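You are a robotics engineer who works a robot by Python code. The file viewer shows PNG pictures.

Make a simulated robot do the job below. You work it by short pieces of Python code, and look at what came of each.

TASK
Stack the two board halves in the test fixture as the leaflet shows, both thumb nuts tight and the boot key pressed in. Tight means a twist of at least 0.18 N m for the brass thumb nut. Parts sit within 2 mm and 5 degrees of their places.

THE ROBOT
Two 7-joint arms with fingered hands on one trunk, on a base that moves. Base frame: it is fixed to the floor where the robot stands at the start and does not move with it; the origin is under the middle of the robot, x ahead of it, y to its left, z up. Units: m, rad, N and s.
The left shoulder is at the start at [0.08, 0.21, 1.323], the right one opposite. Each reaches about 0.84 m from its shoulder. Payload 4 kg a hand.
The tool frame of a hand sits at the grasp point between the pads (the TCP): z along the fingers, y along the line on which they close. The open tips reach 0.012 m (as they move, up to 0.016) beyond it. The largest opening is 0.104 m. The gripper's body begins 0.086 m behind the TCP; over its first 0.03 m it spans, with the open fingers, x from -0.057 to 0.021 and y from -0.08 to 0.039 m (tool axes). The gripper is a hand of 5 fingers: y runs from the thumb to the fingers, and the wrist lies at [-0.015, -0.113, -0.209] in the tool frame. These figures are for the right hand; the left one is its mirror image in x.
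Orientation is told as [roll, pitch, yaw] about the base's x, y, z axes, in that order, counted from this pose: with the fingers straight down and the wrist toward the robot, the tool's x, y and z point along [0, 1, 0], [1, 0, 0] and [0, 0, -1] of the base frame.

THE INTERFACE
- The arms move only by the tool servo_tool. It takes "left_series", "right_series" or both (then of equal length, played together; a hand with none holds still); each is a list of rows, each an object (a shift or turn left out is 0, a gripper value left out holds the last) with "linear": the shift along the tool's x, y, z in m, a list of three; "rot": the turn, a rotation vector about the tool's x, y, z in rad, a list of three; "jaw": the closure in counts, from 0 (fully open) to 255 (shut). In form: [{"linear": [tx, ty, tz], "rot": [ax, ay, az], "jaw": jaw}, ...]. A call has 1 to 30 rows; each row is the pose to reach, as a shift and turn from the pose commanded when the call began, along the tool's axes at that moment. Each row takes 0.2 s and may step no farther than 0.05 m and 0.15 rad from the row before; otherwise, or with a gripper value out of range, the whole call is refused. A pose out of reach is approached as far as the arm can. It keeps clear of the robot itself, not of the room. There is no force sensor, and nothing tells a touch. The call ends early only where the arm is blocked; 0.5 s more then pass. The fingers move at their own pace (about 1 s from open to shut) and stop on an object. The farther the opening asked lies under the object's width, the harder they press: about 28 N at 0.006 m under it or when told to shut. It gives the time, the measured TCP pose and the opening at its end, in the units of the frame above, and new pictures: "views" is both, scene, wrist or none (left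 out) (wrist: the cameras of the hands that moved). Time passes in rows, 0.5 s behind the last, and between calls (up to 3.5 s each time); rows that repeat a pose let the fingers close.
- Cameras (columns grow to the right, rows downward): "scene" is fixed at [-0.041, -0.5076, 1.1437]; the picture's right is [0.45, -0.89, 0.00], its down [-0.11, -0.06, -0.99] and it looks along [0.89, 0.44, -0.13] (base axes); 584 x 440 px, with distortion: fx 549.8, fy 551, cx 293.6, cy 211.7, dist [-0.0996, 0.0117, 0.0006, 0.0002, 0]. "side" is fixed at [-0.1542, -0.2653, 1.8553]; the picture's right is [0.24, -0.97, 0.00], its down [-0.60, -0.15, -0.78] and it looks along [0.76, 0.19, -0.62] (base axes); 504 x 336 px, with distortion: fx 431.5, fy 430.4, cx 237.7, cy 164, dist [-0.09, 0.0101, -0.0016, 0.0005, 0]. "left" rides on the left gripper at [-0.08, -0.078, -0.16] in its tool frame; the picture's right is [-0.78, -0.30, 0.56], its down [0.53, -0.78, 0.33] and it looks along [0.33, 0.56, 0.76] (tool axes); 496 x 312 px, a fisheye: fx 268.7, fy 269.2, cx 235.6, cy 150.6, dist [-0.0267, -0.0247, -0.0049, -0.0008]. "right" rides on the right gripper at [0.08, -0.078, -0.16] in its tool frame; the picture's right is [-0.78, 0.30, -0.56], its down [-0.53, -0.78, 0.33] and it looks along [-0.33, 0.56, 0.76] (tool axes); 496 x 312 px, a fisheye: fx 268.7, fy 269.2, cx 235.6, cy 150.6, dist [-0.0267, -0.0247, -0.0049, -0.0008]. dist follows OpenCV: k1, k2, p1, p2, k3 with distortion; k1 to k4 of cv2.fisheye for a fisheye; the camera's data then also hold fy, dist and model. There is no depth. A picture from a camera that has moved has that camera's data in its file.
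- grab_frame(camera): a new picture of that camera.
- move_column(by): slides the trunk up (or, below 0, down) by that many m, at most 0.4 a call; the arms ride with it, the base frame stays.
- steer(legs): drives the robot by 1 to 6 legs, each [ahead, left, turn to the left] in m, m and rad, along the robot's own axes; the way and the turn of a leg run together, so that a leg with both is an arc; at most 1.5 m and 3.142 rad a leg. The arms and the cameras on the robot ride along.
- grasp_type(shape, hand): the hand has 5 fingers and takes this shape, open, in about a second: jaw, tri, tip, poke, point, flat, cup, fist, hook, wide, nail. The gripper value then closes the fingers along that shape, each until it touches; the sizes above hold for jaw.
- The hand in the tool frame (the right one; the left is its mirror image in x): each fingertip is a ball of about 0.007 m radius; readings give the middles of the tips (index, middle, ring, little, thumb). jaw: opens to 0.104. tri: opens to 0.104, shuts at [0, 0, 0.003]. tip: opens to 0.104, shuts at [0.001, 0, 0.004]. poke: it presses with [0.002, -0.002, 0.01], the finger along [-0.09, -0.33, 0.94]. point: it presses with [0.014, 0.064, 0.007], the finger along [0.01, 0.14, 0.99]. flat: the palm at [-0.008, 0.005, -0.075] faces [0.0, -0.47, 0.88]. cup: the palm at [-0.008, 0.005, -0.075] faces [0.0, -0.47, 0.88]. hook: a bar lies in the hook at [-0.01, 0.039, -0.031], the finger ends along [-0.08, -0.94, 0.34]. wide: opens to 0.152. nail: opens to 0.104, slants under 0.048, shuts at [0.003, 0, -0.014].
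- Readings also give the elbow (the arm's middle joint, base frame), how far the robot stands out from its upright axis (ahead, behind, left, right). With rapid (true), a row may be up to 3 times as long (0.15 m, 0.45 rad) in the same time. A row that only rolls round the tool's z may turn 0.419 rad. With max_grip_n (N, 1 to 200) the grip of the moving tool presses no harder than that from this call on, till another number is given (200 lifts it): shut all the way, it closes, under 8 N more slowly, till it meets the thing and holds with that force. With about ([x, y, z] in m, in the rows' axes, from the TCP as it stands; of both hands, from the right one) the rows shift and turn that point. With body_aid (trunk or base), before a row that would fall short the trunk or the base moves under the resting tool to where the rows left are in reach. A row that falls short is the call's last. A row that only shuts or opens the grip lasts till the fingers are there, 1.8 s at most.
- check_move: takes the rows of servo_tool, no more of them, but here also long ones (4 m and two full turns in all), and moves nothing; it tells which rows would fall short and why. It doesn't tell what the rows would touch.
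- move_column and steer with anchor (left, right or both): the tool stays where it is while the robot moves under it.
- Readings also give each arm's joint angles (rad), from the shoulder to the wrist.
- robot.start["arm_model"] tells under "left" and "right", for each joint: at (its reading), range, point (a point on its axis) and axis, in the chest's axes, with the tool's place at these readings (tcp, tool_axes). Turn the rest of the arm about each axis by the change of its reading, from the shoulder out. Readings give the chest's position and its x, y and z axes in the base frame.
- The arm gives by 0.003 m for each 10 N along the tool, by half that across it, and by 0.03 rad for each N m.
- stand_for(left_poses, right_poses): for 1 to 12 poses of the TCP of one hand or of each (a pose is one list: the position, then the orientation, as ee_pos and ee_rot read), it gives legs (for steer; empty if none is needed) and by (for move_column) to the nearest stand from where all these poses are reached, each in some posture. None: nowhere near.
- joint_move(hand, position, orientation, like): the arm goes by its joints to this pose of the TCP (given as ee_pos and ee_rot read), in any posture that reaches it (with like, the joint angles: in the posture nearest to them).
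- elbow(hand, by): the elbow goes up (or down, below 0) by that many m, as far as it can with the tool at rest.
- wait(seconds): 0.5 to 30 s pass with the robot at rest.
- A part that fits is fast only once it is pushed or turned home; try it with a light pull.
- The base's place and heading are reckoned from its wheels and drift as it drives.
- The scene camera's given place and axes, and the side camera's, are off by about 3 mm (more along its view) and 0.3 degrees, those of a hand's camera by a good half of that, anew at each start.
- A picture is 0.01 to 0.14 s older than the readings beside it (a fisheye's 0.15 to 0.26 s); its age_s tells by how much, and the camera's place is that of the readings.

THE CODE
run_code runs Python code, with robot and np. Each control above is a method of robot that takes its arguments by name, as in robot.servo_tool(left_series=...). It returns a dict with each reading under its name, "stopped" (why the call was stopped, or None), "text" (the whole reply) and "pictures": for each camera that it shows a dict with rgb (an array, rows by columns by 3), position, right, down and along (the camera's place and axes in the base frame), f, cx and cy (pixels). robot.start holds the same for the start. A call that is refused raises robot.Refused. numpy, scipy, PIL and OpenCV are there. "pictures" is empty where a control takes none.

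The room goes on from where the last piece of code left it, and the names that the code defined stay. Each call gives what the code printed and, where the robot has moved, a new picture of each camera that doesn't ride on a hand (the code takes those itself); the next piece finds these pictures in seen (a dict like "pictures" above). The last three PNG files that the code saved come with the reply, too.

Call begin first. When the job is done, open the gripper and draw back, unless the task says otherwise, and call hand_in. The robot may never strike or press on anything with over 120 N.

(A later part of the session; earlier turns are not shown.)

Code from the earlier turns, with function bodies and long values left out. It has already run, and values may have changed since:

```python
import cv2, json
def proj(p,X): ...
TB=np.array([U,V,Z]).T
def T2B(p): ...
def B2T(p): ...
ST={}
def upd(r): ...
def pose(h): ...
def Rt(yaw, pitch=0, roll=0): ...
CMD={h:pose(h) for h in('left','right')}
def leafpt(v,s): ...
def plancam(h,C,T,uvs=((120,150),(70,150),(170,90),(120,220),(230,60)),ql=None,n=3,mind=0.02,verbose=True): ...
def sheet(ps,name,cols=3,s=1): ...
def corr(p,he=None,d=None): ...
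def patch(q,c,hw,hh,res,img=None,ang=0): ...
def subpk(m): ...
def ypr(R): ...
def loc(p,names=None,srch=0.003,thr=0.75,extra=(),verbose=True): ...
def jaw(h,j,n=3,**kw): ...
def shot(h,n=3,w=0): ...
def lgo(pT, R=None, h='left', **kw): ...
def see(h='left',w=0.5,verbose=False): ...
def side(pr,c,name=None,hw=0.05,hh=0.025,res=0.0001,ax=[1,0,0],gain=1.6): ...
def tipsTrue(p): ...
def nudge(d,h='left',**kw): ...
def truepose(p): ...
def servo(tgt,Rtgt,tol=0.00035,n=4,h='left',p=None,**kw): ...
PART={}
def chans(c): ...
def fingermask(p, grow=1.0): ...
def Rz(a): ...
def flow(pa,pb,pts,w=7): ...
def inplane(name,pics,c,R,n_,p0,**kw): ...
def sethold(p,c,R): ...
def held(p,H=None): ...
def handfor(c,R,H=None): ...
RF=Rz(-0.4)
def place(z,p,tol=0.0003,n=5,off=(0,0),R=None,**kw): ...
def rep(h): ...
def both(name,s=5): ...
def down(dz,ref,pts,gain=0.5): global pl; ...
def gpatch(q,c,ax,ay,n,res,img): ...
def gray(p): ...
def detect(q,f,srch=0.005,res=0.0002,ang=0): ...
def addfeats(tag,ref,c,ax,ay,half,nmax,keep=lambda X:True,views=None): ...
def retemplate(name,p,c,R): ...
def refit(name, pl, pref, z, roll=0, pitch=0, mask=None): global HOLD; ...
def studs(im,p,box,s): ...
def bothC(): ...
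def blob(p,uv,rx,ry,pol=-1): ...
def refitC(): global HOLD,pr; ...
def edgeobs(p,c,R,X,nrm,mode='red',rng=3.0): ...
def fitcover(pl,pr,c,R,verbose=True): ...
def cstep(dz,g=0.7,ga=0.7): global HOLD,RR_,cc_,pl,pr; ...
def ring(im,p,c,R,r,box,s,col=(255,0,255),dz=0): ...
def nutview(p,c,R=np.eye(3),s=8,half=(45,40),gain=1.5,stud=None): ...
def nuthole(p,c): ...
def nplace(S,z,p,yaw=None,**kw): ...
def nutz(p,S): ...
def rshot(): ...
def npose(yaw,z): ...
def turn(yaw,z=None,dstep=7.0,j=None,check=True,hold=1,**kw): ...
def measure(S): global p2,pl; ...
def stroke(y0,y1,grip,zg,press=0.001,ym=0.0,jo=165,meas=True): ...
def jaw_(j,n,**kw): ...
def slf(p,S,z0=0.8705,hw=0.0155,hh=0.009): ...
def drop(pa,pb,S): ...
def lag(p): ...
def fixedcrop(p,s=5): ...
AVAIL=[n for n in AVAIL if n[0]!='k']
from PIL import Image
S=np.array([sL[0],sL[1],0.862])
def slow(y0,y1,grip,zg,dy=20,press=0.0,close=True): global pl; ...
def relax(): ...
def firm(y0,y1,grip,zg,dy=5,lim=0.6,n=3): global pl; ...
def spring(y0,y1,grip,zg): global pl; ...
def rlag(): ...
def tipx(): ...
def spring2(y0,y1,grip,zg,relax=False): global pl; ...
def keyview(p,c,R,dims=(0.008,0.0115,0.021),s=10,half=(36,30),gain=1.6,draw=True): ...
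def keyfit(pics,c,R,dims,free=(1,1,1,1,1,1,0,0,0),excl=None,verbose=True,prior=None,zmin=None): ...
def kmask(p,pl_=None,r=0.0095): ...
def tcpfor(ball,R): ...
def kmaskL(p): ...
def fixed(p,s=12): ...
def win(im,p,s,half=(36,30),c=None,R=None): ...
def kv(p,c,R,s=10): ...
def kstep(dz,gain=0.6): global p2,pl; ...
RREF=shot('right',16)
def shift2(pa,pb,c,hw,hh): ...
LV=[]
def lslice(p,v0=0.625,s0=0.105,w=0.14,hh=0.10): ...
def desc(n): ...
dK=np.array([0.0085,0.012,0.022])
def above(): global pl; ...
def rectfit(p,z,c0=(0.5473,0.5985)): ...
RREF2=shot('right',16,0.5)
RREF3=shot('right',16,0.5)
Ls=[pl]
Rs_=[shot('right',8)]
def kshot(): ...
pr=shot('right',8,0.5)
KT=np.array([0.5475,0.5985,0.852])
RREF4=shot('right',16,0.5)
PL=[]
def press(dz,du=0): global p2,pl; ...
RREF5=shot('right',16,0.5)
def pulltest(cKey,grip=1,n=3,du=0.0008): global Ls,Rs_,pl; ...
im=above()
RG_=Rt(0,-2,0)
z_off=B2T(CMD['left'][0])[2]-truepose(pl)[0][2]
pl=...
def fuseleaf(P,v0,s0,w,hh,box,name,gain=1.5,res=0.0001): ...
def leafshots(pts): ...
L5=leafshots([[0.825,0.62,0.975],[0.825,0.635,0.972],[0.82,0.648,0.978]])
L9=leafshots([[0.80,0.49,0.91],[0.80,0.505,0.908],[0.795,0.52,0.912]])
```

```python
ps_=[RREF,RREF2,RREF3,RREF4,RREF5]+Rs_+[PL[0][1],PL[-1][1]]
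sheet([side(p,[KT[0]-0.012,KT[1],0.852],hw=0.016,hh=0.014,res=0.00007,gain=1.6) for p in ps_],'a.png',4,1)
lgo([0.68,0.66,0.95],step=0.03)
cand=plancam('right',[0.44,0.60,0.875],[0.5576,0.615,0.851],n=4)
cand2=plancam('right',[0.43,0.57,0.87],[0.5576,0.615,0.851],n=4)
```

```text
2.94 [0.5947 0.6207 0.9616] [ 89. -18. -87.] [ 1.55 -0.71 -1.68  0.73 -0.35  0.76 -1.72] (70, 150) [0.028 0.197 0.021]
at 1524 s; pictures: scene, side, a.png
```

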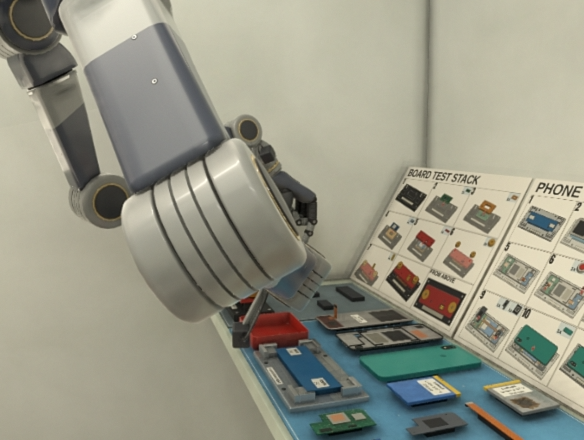

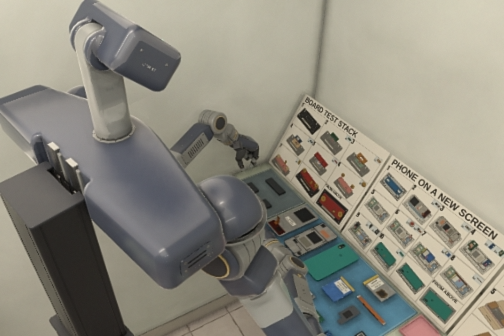

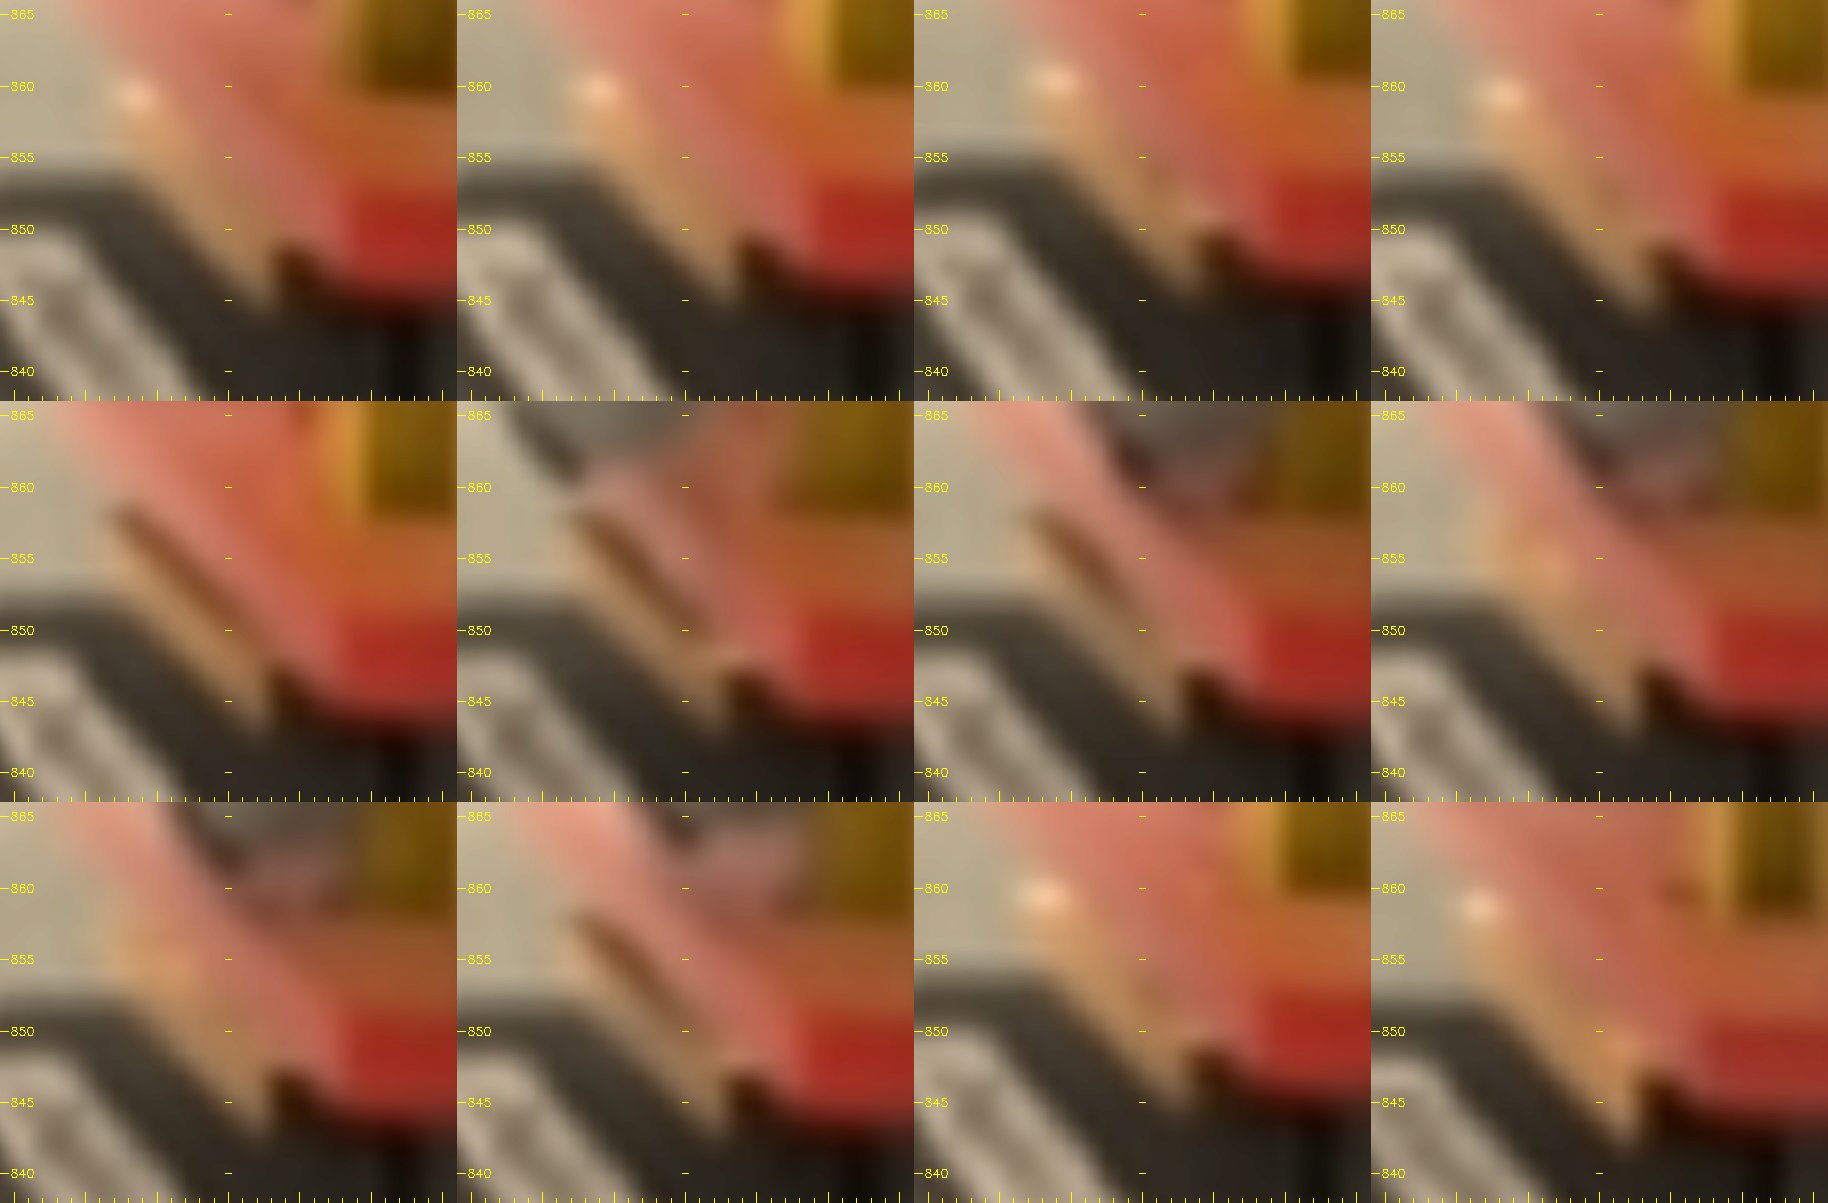

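```python
RP2=Rt(0,-20,5)
lgo([0.565,0.603,0.935],RP2,step=0.025)
upd(robot.grasp_type(shape='poke',hand='left'))
TP=np.array([-0.0022,0.0005,0.003])
def ballgo(b,R,n=2,step=0.004,tol=0.0005):
    global pl
    pl=see();pl=servo(np.array(b)-(TB.T@R)@TP,R,p=pl,n=n,tol=tol,step=step)
def keyshift(pa,pb,c):
    res=0.0001;a=patch(corr(pa),c+[-0.0015,0,0],0.0085,0.0045,res);b=patch(corr(pb),c+[-0.0015,0,0],0.0085+0.003,0.0045+0.003,res)
    f=lambda i:(i[...,1]-i[...,2]).astype(np.float32)
    x,y,s=subpk(cv2.matchTemplate(f(b),f(a),cv2.TM_CCOEFF_NORMED));return np.array([-(y-30)*.1,-(x-30)*.1,s])
def poketest(cKey,over=2.1):
    global pl,PT
    ballgo(cKey+[0.0150,0,0.018],RP2,1,0.01);ballgo(cKey+[0.0150,0,-0.002],RP2,2)
    pl=shot('left',4,0.5);loc(pl,AVAIL,verbose=False,srch=0.004);ref=pl;p2=shot('right',6);p2['d']=pr['d'];PT=[(pl,p2)]
    for i in range(10):
        nudge([-0.8,0,0],step=0.0004);pl=shot('left',4,0.5);loc(pl,AVAIL,verbose=False,srch=0.004);p2=shot('right',6);p2['d']=pr['d'];PT.append((pl,p2))
        t,R=truepose(pl);b=t+(TB.T@R)@TP;gap=(b[0]-0.007-(cKey[0]+0.00425))*1000;gap2=(tipsTrue(pl)[0][0]-0.007-(cKey[0]+0.00425))*1000;k=keyshift(ref,pl,cKey)
        print('gap %.1f (tip reading %.1f) key moved'%(gap,gap2),k.round(2))
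        if k[0]<-0.8 or gap<-over: break
    nudge([4,0,0],step=0.001);nudge([0,0,20],step=0.005)
    sheet([side(q,[KT[0]+0.004,KT[1],0.873],hw=0.016,hh=0.016,res=0.00007,gain=1.7) for p,q in [PT[0]]+PT[-3:]]+[keyview(p,cKey,RF,dK,gain=2.2,s=7,half=(32,30)) for p,q in [PT[0]]+PT[-3:]],'a.png',4,1)
VERB=False
poketest(np.array([0.5474,0.5990,0.875]))
```

```text
  seen left [563.46 603.13 935.57] [  0.3 -19.8   4.7] cmd-true [ 1.54 -0.13 -0.57]
  seen left [560.11 600.49 895.52] [  0.2 -20.3   5. ] cmd-true [ 2.27  0.3  -0.28]
  seen left [560.19 600.53 895.66] [  0.2 -20.3   5. ] cmd-true [ 2.19  0.26 -0.42]
  seen left [560.69 600.4  875.14] [ -0.3 -19.9   5.1] cmd-true [2.34 0.79 0.26]
  seen left [561.5  601.26 875.66] [ -0.3 -19.9   5. ] cmd-true [1.69 0.47 0.42]
gap 3.1 (tip reading 3.0) key moved [-0.08  0.18  1.  ]
gap 3.0 (tip reading 3.0) key moved [-0.29  0.18  1.  ]
gap 1.5 (tip reading 1.5) key moved [-0.3  0.3  1. ]
gap 0.9 (tip reading 0.9) key moved [0.12 0.51 0.99]
gap -0.4 (tip reading -0.5) key moved [-0.43  0.62  0.99]
gap -0.4 (tip reading -0.5) key moved [-0.37  0.89  0.99]
gap -1.6 (tip reading -1.7) key moved [-1.93  0.72  0.99]
at 1546 s; pictures: scene, side, a.png
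```

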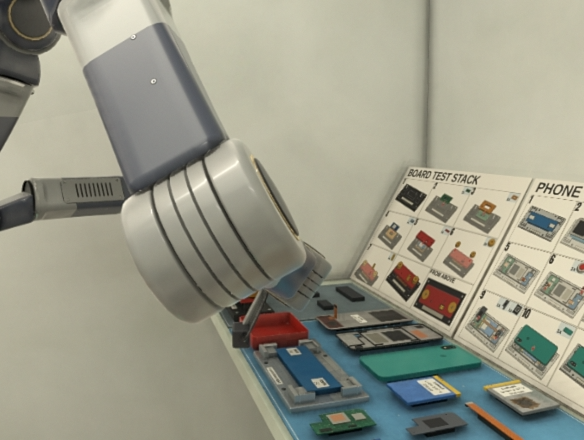

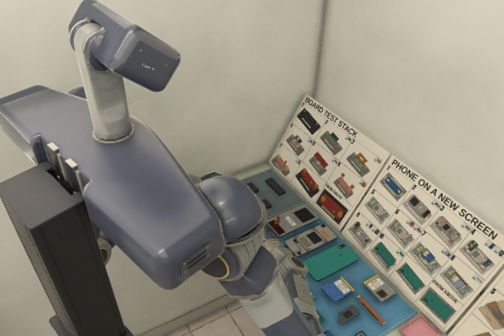

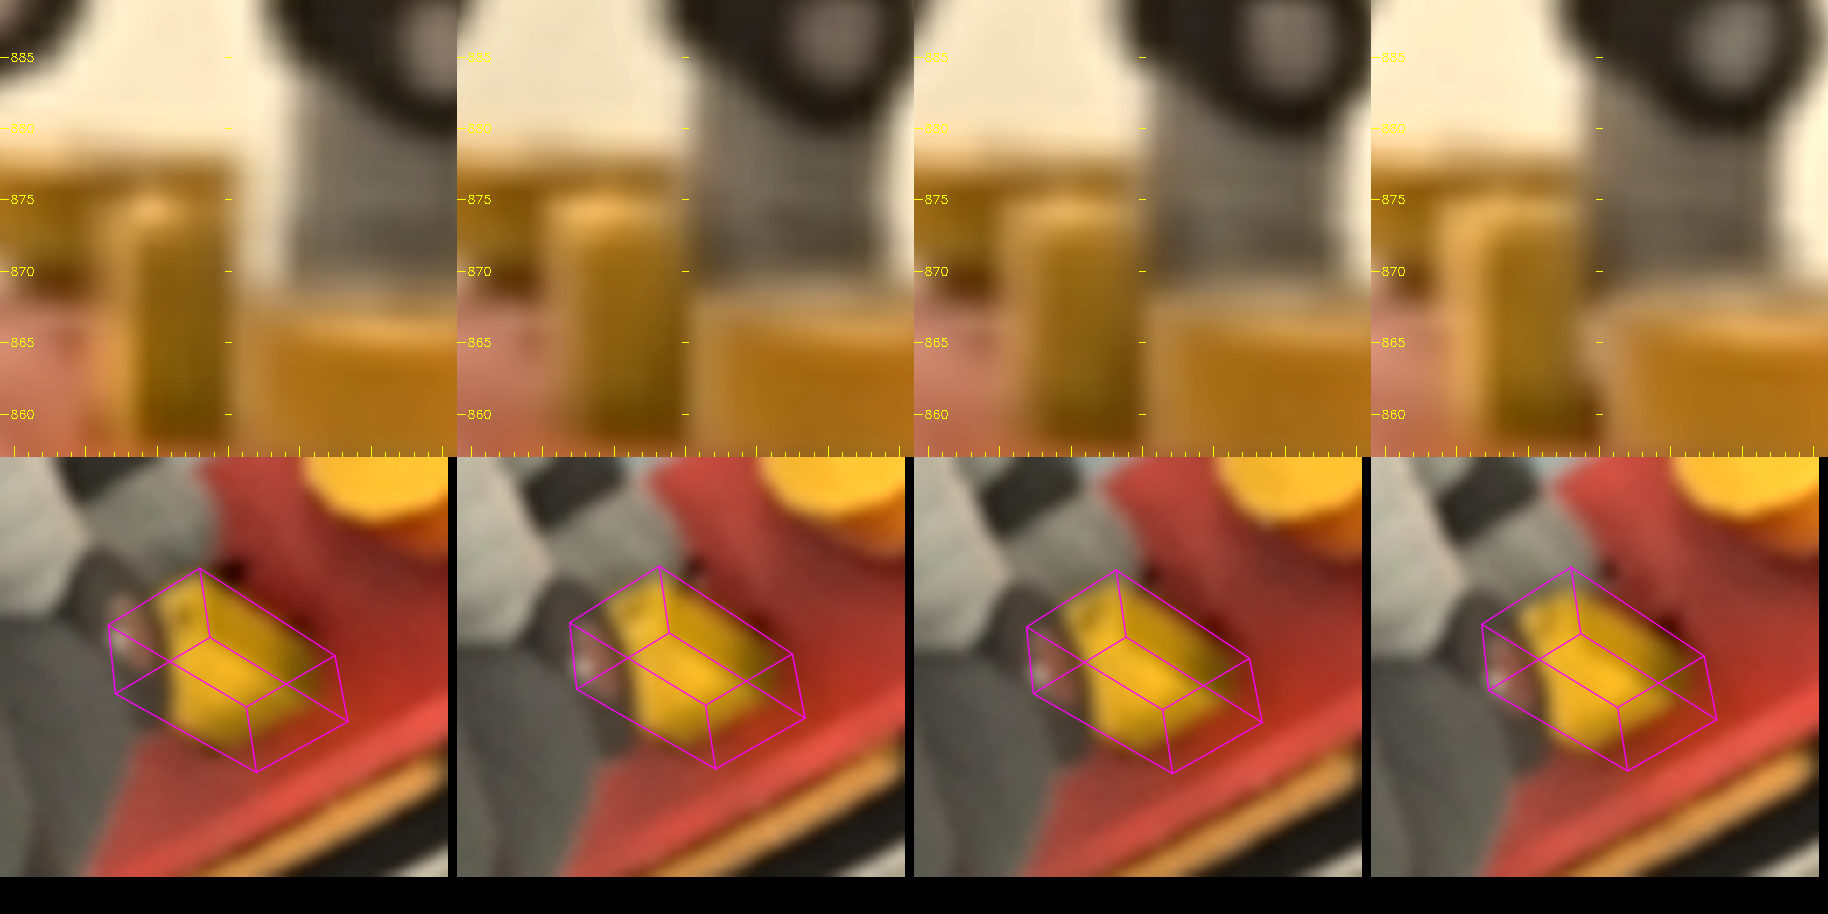

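```python
import inspect
print(ST['left_shape'],B2T(CMD['left'][0]),ypr(CMD['left'][1]))
nudge([0,0,15],step=0.005)
im=above();Image.fromarray(im).save('a.png')
p2=shot('right',8);p2['d']=pr['d'];side(p2,[KT[0],KT[1],0.868],'b.png',hw=0.03,hh=0.02,res=0.00007,gain=1.7)
Image.fromarray(pl['rgb'].astype(np.uint8)).resize((1488,936),Image.BICUBIC).save('c.png')
```

```text
poke [0.5616 0.6017 0.8961] [ -0.2 -20.    5.3]
[0.5474 0.5993 1.0179]
  top face at u 546.58 v 599.02 yaw -1.11 size 8.39 x 12.15
at 1551 s; pictures: scene, side, a.png, b.png, c.png
```

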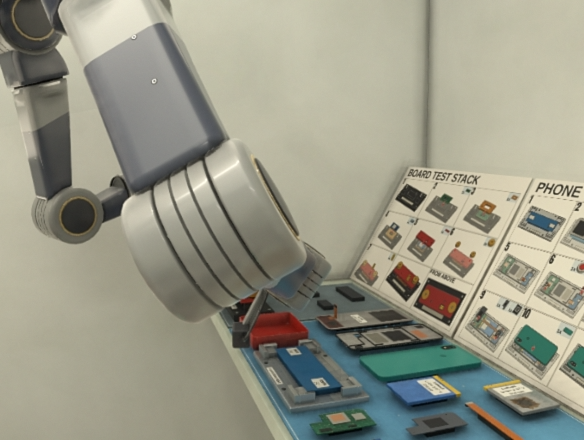

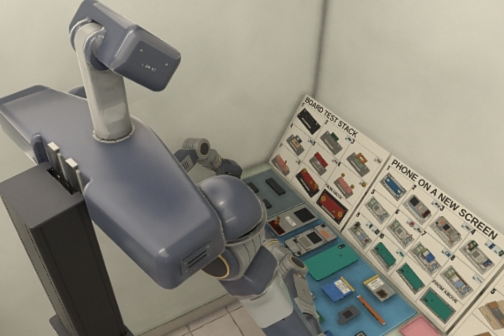

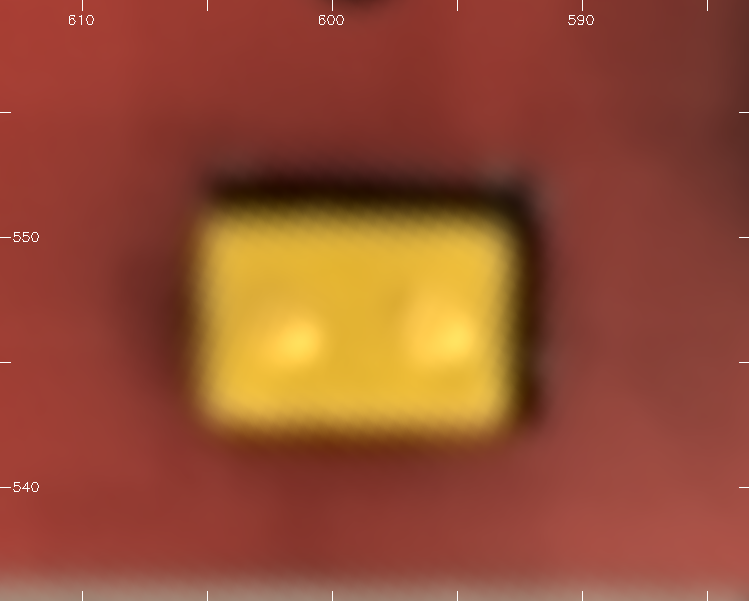

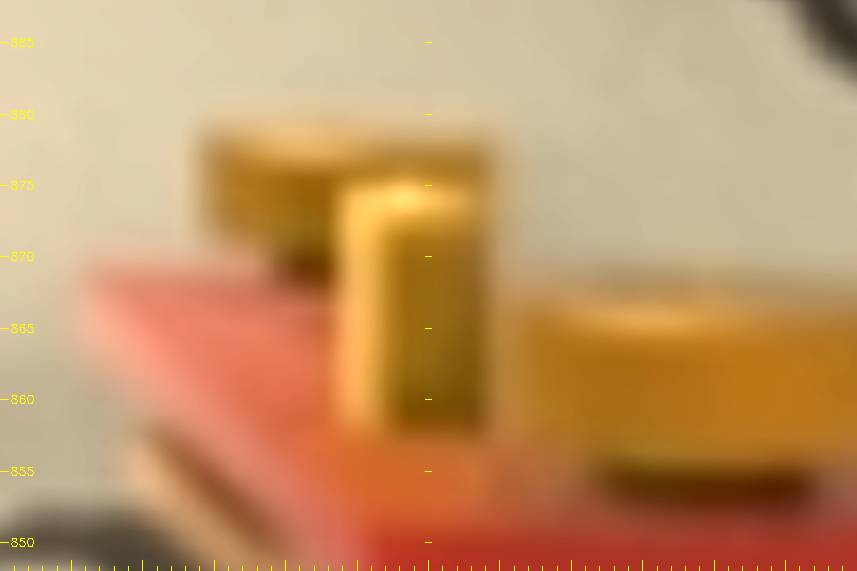

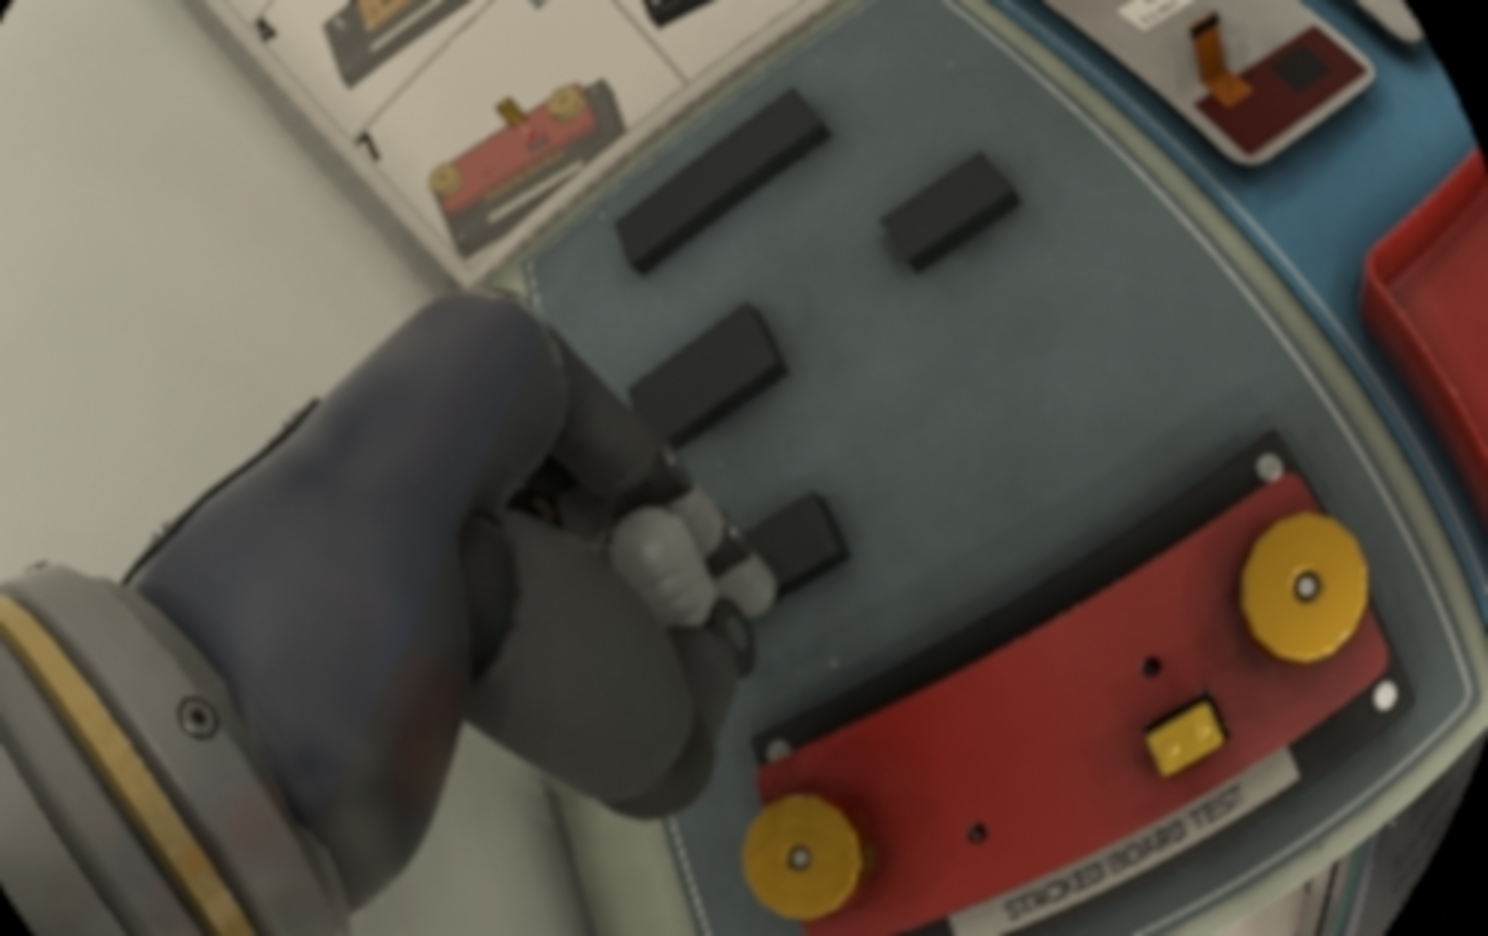

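```python
import os,glob
print(sorted(glob.glob('*.png')))
for k,v in list(globals().items()):
    if isinstance(v,dict) and 'rgb' in v:
        print(k,np.round(B2T(np.array(v['position'])),3),np.round(TB.T@np.array(v['along']),2),end=' | ')
print()
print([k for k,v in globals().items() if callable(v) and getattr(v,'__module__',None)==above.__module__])
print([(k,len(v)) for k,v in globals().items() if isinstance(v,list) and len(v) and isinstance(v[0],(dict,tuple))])
```

```text
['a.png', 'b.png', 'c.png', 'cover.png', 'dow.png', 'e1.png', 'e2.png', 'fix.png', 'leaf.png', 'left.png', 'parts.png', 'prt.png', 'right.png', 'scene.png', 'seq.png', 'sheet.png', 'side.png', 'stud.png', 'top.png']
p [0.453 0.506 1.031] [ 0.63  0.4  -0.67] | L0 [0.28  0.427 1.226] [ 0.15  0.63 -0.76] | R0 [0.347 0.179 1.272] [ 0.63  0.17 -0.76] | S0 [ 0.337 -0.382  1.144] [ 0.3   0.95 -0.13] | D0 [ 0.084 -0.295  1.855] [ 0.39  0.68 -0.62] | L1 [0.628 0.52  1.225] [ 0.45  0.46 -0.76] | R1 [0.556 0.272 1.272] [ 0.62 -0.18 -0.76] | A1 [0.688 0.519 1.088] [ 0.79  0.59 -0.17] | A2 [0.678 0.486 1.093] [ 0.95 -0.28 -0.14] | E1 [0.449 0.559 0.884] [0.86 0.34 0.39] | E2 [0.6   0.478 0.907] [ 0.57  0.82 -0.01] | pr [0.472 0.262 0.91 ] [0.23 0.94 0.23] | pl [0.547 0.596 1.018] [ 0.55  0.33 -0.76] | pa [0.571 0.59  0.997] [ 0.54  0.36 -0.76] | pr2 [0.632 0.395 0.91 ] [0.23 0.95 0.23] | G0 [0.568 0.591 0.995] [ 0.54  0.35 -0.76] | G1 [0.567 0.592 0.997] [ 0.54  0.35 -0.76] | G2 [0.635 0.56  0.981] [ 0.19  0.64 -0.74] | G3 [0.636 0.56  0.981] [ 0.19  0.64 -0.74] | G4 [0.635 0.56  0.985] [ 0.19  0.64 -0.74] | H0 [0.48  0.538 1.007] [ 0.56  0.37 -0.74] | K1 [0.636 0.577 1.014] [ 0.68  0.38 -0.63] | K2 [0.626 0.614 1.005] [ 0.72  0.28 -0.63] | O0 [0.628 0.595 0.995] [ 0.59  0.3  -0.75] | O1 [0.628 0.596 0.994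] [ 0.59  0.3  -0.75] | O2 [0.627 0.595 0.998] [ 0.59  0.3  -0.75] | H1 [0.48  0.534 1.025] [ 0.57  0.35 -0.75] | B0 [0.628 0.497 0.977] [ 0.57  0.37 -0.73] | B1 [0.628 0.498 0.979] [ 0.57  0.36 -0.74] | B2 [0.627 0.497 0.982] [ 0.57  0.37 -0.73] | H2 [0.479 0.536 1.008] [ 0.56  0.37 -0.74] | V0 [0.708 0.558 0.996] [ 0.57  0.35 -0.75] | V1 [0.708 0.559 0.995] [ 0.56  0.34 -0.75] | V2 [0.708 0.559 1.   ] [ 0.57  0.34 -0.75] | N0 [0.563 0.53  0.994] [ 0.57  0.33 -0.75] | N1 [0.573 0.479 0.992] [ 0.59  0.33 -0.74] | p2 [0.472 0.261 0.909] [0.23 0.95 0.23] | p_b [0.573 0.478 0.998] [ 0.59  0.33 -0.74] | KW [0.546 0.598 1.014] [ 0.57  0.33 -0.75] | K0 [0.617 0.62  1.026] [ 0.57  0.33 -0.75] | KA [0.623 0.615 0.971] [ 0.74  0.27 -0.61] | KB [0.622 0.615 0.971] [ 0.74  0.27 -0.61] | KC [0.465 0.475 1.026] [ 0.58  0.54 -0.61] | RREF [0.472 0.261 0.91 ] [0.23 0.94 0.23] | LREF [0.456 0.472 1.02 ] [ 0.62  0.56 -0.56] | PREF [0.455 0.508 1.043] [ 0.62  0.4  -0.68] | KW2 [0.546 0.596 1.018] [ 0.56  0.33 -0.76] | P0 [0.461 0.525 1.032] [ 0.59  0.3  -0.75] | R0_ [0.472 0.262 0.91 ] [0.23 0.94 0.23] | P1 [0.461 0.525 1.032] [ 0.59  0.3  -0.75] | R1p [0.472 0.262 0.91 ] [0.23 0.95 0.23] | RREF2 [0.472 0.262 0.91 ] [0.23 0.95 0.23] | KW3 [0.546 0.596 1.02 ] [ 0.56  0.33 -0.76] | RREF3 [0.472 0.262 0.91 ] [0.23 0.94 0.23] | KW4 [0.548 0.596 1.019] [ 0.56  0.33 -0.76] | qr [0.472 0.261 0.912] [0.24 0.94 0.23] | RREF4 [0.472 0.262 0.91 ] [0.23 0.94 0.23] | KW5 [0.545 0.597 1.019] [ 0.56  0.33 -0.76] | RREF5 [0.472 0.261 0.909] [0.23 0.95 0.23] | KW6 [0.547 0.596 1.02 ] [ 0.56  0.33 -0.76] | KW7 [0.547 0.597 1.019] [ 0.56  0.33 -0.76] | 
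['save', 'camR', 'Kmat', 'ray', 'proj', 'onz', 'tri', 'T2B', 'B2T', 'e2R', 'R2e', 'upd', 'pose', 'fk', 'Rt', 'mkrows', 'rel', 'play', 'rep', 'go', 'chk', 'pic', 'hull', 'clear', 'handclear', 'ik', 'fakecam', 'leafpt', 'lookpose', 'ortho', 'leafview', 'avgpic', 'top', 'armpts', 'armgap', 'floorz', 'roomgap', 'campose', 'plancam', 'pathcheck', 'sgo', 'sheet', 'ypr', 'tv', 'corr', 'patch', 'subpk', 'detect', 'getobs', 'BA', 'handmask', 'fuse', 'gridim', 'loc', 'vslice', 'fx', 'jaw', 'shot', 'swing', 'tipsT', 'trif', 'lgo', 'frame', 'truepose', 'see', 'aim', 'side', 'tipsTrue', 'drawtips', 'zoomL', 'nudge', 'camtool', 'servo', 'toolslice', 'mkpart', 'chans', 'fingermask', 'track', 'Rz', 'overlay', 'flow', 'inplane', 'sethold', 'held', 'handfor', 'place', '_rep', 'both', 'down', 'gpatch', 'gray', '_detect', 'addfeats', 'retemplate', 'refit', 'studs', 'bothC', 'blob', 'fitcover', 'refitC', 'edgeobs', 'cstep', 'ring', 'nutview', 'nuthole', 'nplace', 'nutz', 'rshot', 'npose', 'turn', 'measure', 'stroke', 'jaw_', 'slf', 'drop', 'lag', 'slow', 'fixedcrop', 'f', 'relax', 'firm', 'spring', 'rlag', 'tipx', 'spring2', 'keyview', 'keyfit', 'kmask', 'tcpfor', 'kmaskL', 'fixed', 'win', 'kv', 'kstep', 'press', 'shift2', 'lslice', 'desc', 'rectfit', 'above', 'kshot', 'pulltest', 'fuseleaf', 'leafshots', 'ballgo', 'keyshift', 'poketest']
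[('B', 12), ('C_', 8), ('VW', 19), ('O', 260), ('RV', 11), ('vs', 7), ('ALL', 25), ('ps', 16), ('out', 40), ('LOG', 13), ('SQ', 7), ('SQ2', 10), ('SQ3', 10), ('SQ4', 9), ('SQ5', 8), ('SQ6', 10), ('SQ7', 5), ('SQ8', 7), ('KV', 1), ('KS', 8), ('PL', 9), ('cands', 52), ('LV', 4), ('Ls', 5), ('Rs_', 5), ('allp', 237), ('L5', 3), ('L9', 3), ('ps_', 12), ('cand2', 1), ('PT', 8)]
at 1551 s; pictures: none, as the robot has not moved
```

```python
for nm in ['LV','L5','L9','ps_']:
    v=globals()[nm]
    print(nm,[ (np.round(B2T(np.array(q['position'])),3).tolist() if isinstance(q,dict) else type(q)) for q in v])
```

```text
LV [[0.719, 0.541, 1.055], [0.72, 0.521, 1.052], [0.71, 0.506, 1.059], [0.715, 0.556, 1.05]]
L5 [[0.744, 0.54, 1.136], [0.745, 0.556, 1.131], [0.74, 0.568, 1.138]]
L9 [[0.72, 0.411, 1.071], [0.721, 0.427, 1.069], [0.715, 0.44, 1.073]]
ps_ [[0.472, 0.261, 0.91], [0.472, 0.262, 0.91], [0.472, 0.262, 0.91], [0.472, 0.262, 0.91], [0.472, 0.261, 0.909], [0.472, 0.261, 0.909], [0.472, 0.261, 0.909], [0.472, 0.261, 0.909], [0.472, 0.261, 0.909], [0.472, 0.261, 0.909], [0.472, 0.262, 0.91], [0.47, 0.26, 0.91]]
at 1551 s; pictures: none, as the robot has not moved
```

View leaf.png

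```text
The path leaf.png is not an absolute path, it should start with `/`. Maybe you meant /leaf.png?
```

```python
Image.open('leaf.png').save('a.png')
Image.fromarray(LV[0]['rgb'].astype(np.uint8)).resize((1984,1248),Image.BICUBIC).save('b.png')
Image.fromarray(L9[0]['rgb'].astype(np.uint8)).resize((1984,1248),Image.BICUBIC).save('c.png')
```

```text
at 1551 s; pictures: a.png, b.png, c.png
```

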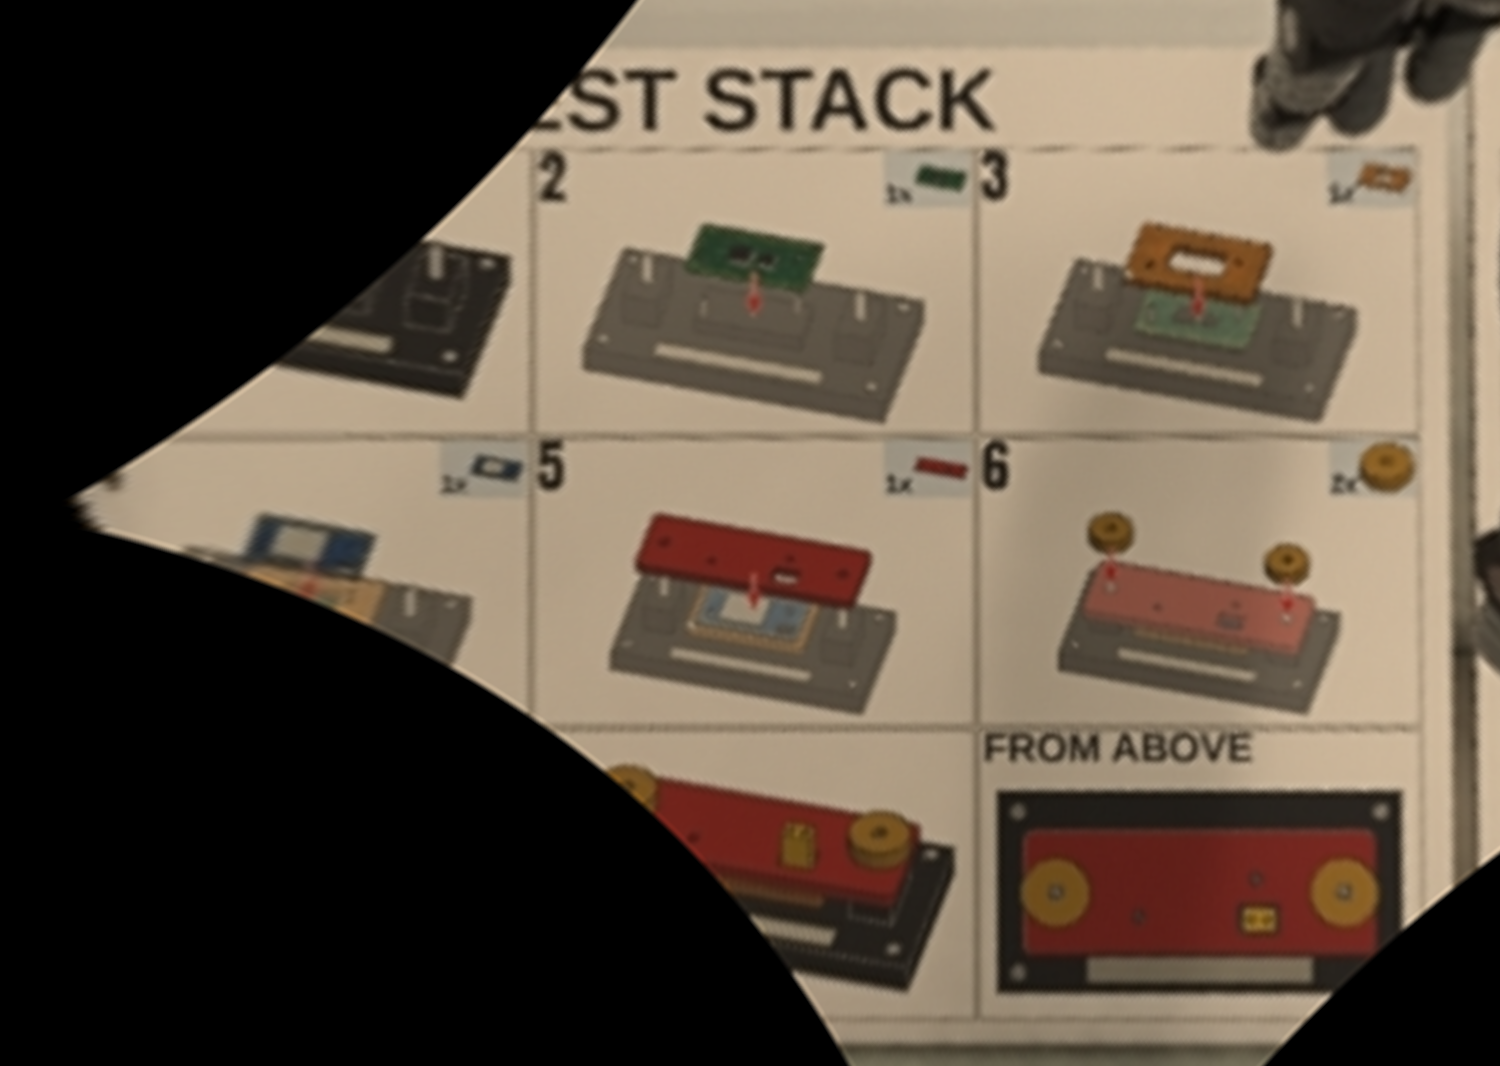

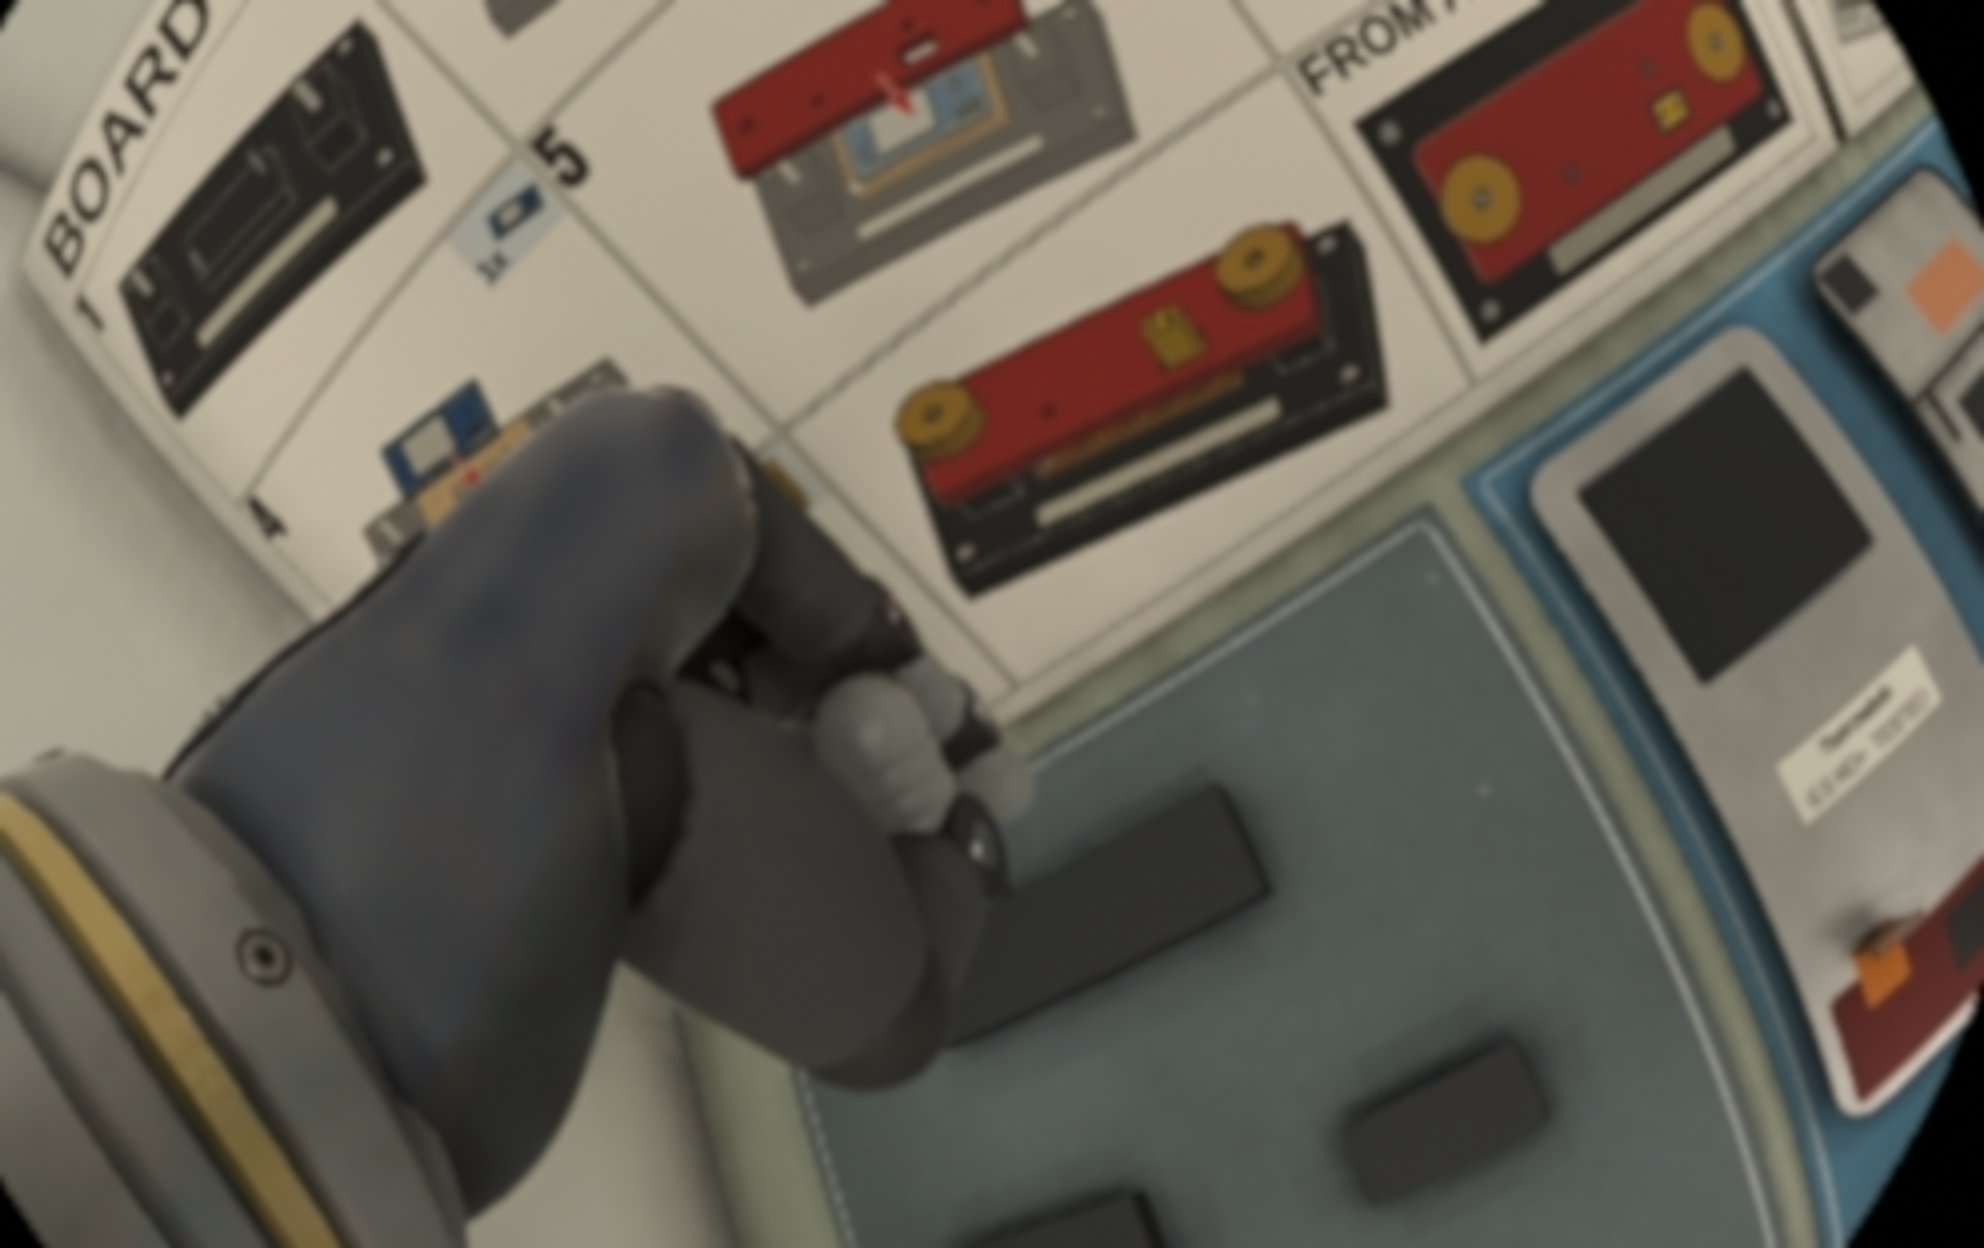

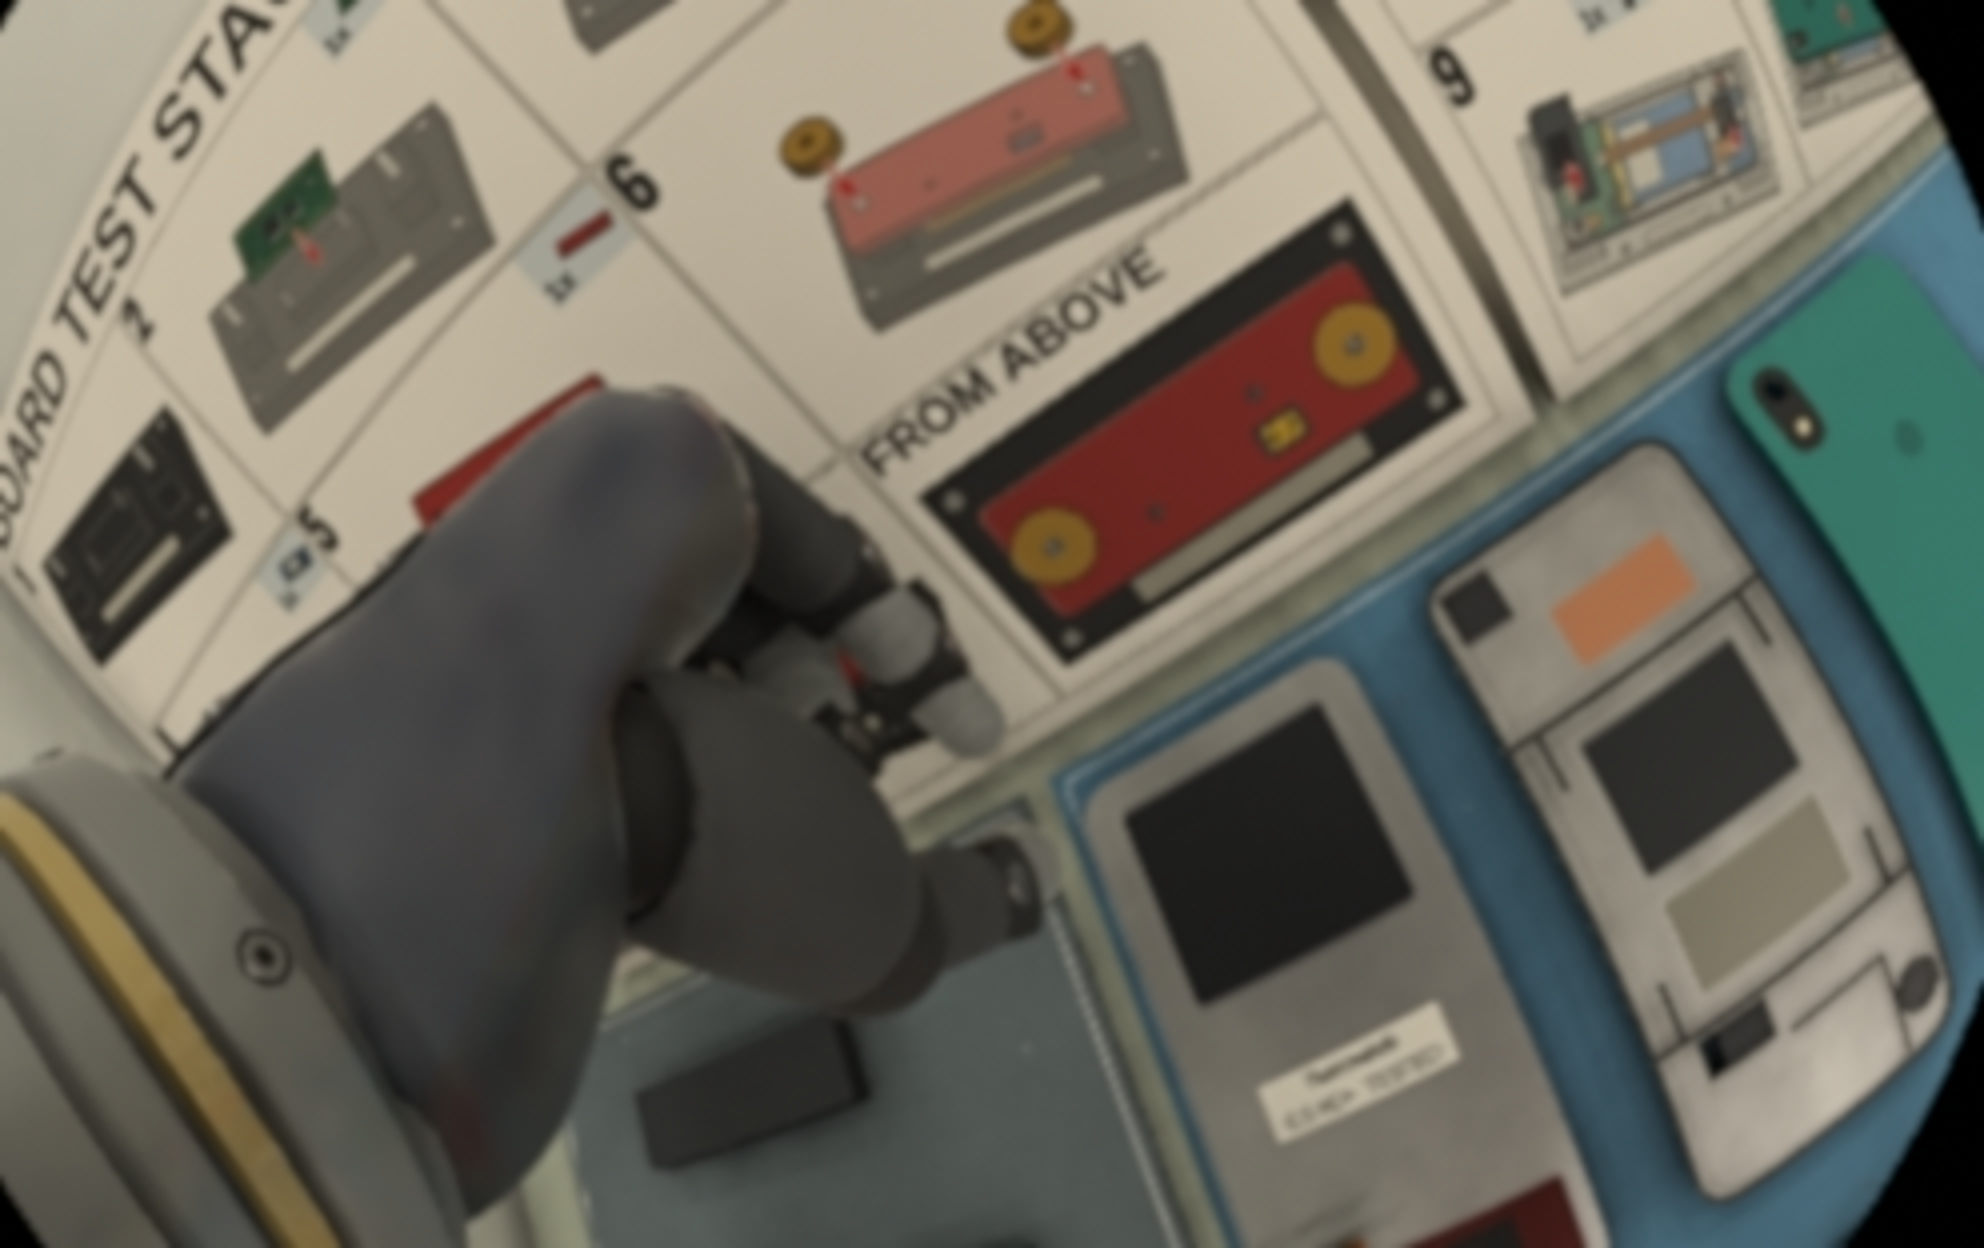

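```python
cKey=np.array([0.5466,0.5990,0.875])
lgo([0.626,0.676,0.90],step=0.02);lgo([0.555,0.605,0.915],RP2,step=0.03)
print(TP,ST['left_fingertips'])
ballgo(cKey+[0.0003,0,0.020],RP2,2,0.01)
ballgo(cKey+[0.0003,0,0.011],RP2,3,0.003,tol=0.0004)
t,R=truepose(pl);print('ball',((t+(TB.T@R)@TP-cKey)*1000).round(2),'tip reading',((tipsTrue(pl)-cKey)*1000).round(1))
p2=shot('right',8);p2['d']=pr['d'];side(p2,[KT[0],KT[1],0.878],'a.png',hw=0.025,hh=0.022,res=0.00006,gain=1.7)
Image.fromarray(keyview(pl,cKey,RF,dK,gain=2.2,s=9,half=(45,40))).save('b.png')
```

```text
[-0.0022  0.0005  0.003 ] [[-0.0025, 0.0007, 0.0022], [0.0093, -0.0035, -0.0466], [0.0248, -0.0073, -0.0566], [0.0377, -0.0084, -0.0621], [-0.0061, -0.0033, -0.0406]]
  seen left [552.82 604.11 914.18] [ -0.  -19.8   4.7] cmd-true [2.18 0.89 0.82]
  seen left [545.21 601.51 897.85] [  0.3 -20.4   5.1] cmd-true [2.31 0.31 0.79]
  seen left [545.4  600.35 897.43] [ -0.2 -19.9   5.2] cmd-true [2.25 0.89 1.17]
  seen left [545.41 600.4  897.43] [ -0.2 -19.9   5.2] cmd-true [2.25 0.84 1.18]
  seen left [545.57 601.45 888.94] [ -0.  -20.    4.7] cmd-true [2.01 0.32 1.05]
  seen left [545.01 600.62 888.83] [ -0.  -20.    4.7] cmd-true [2.35 0.64 1.04]
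ball [-0.04 -0.33 11.02] tip reading [[ -0.1  -0.7  11.8]
 [-21.    7.1  57. ]
 [-28.4  21.7  66.3]
 [-31.7  34.1  72. ]
 [-18.4  -7.8  50.2]]
at 1560 s; pictures: scene, side, a.png, b.png
```

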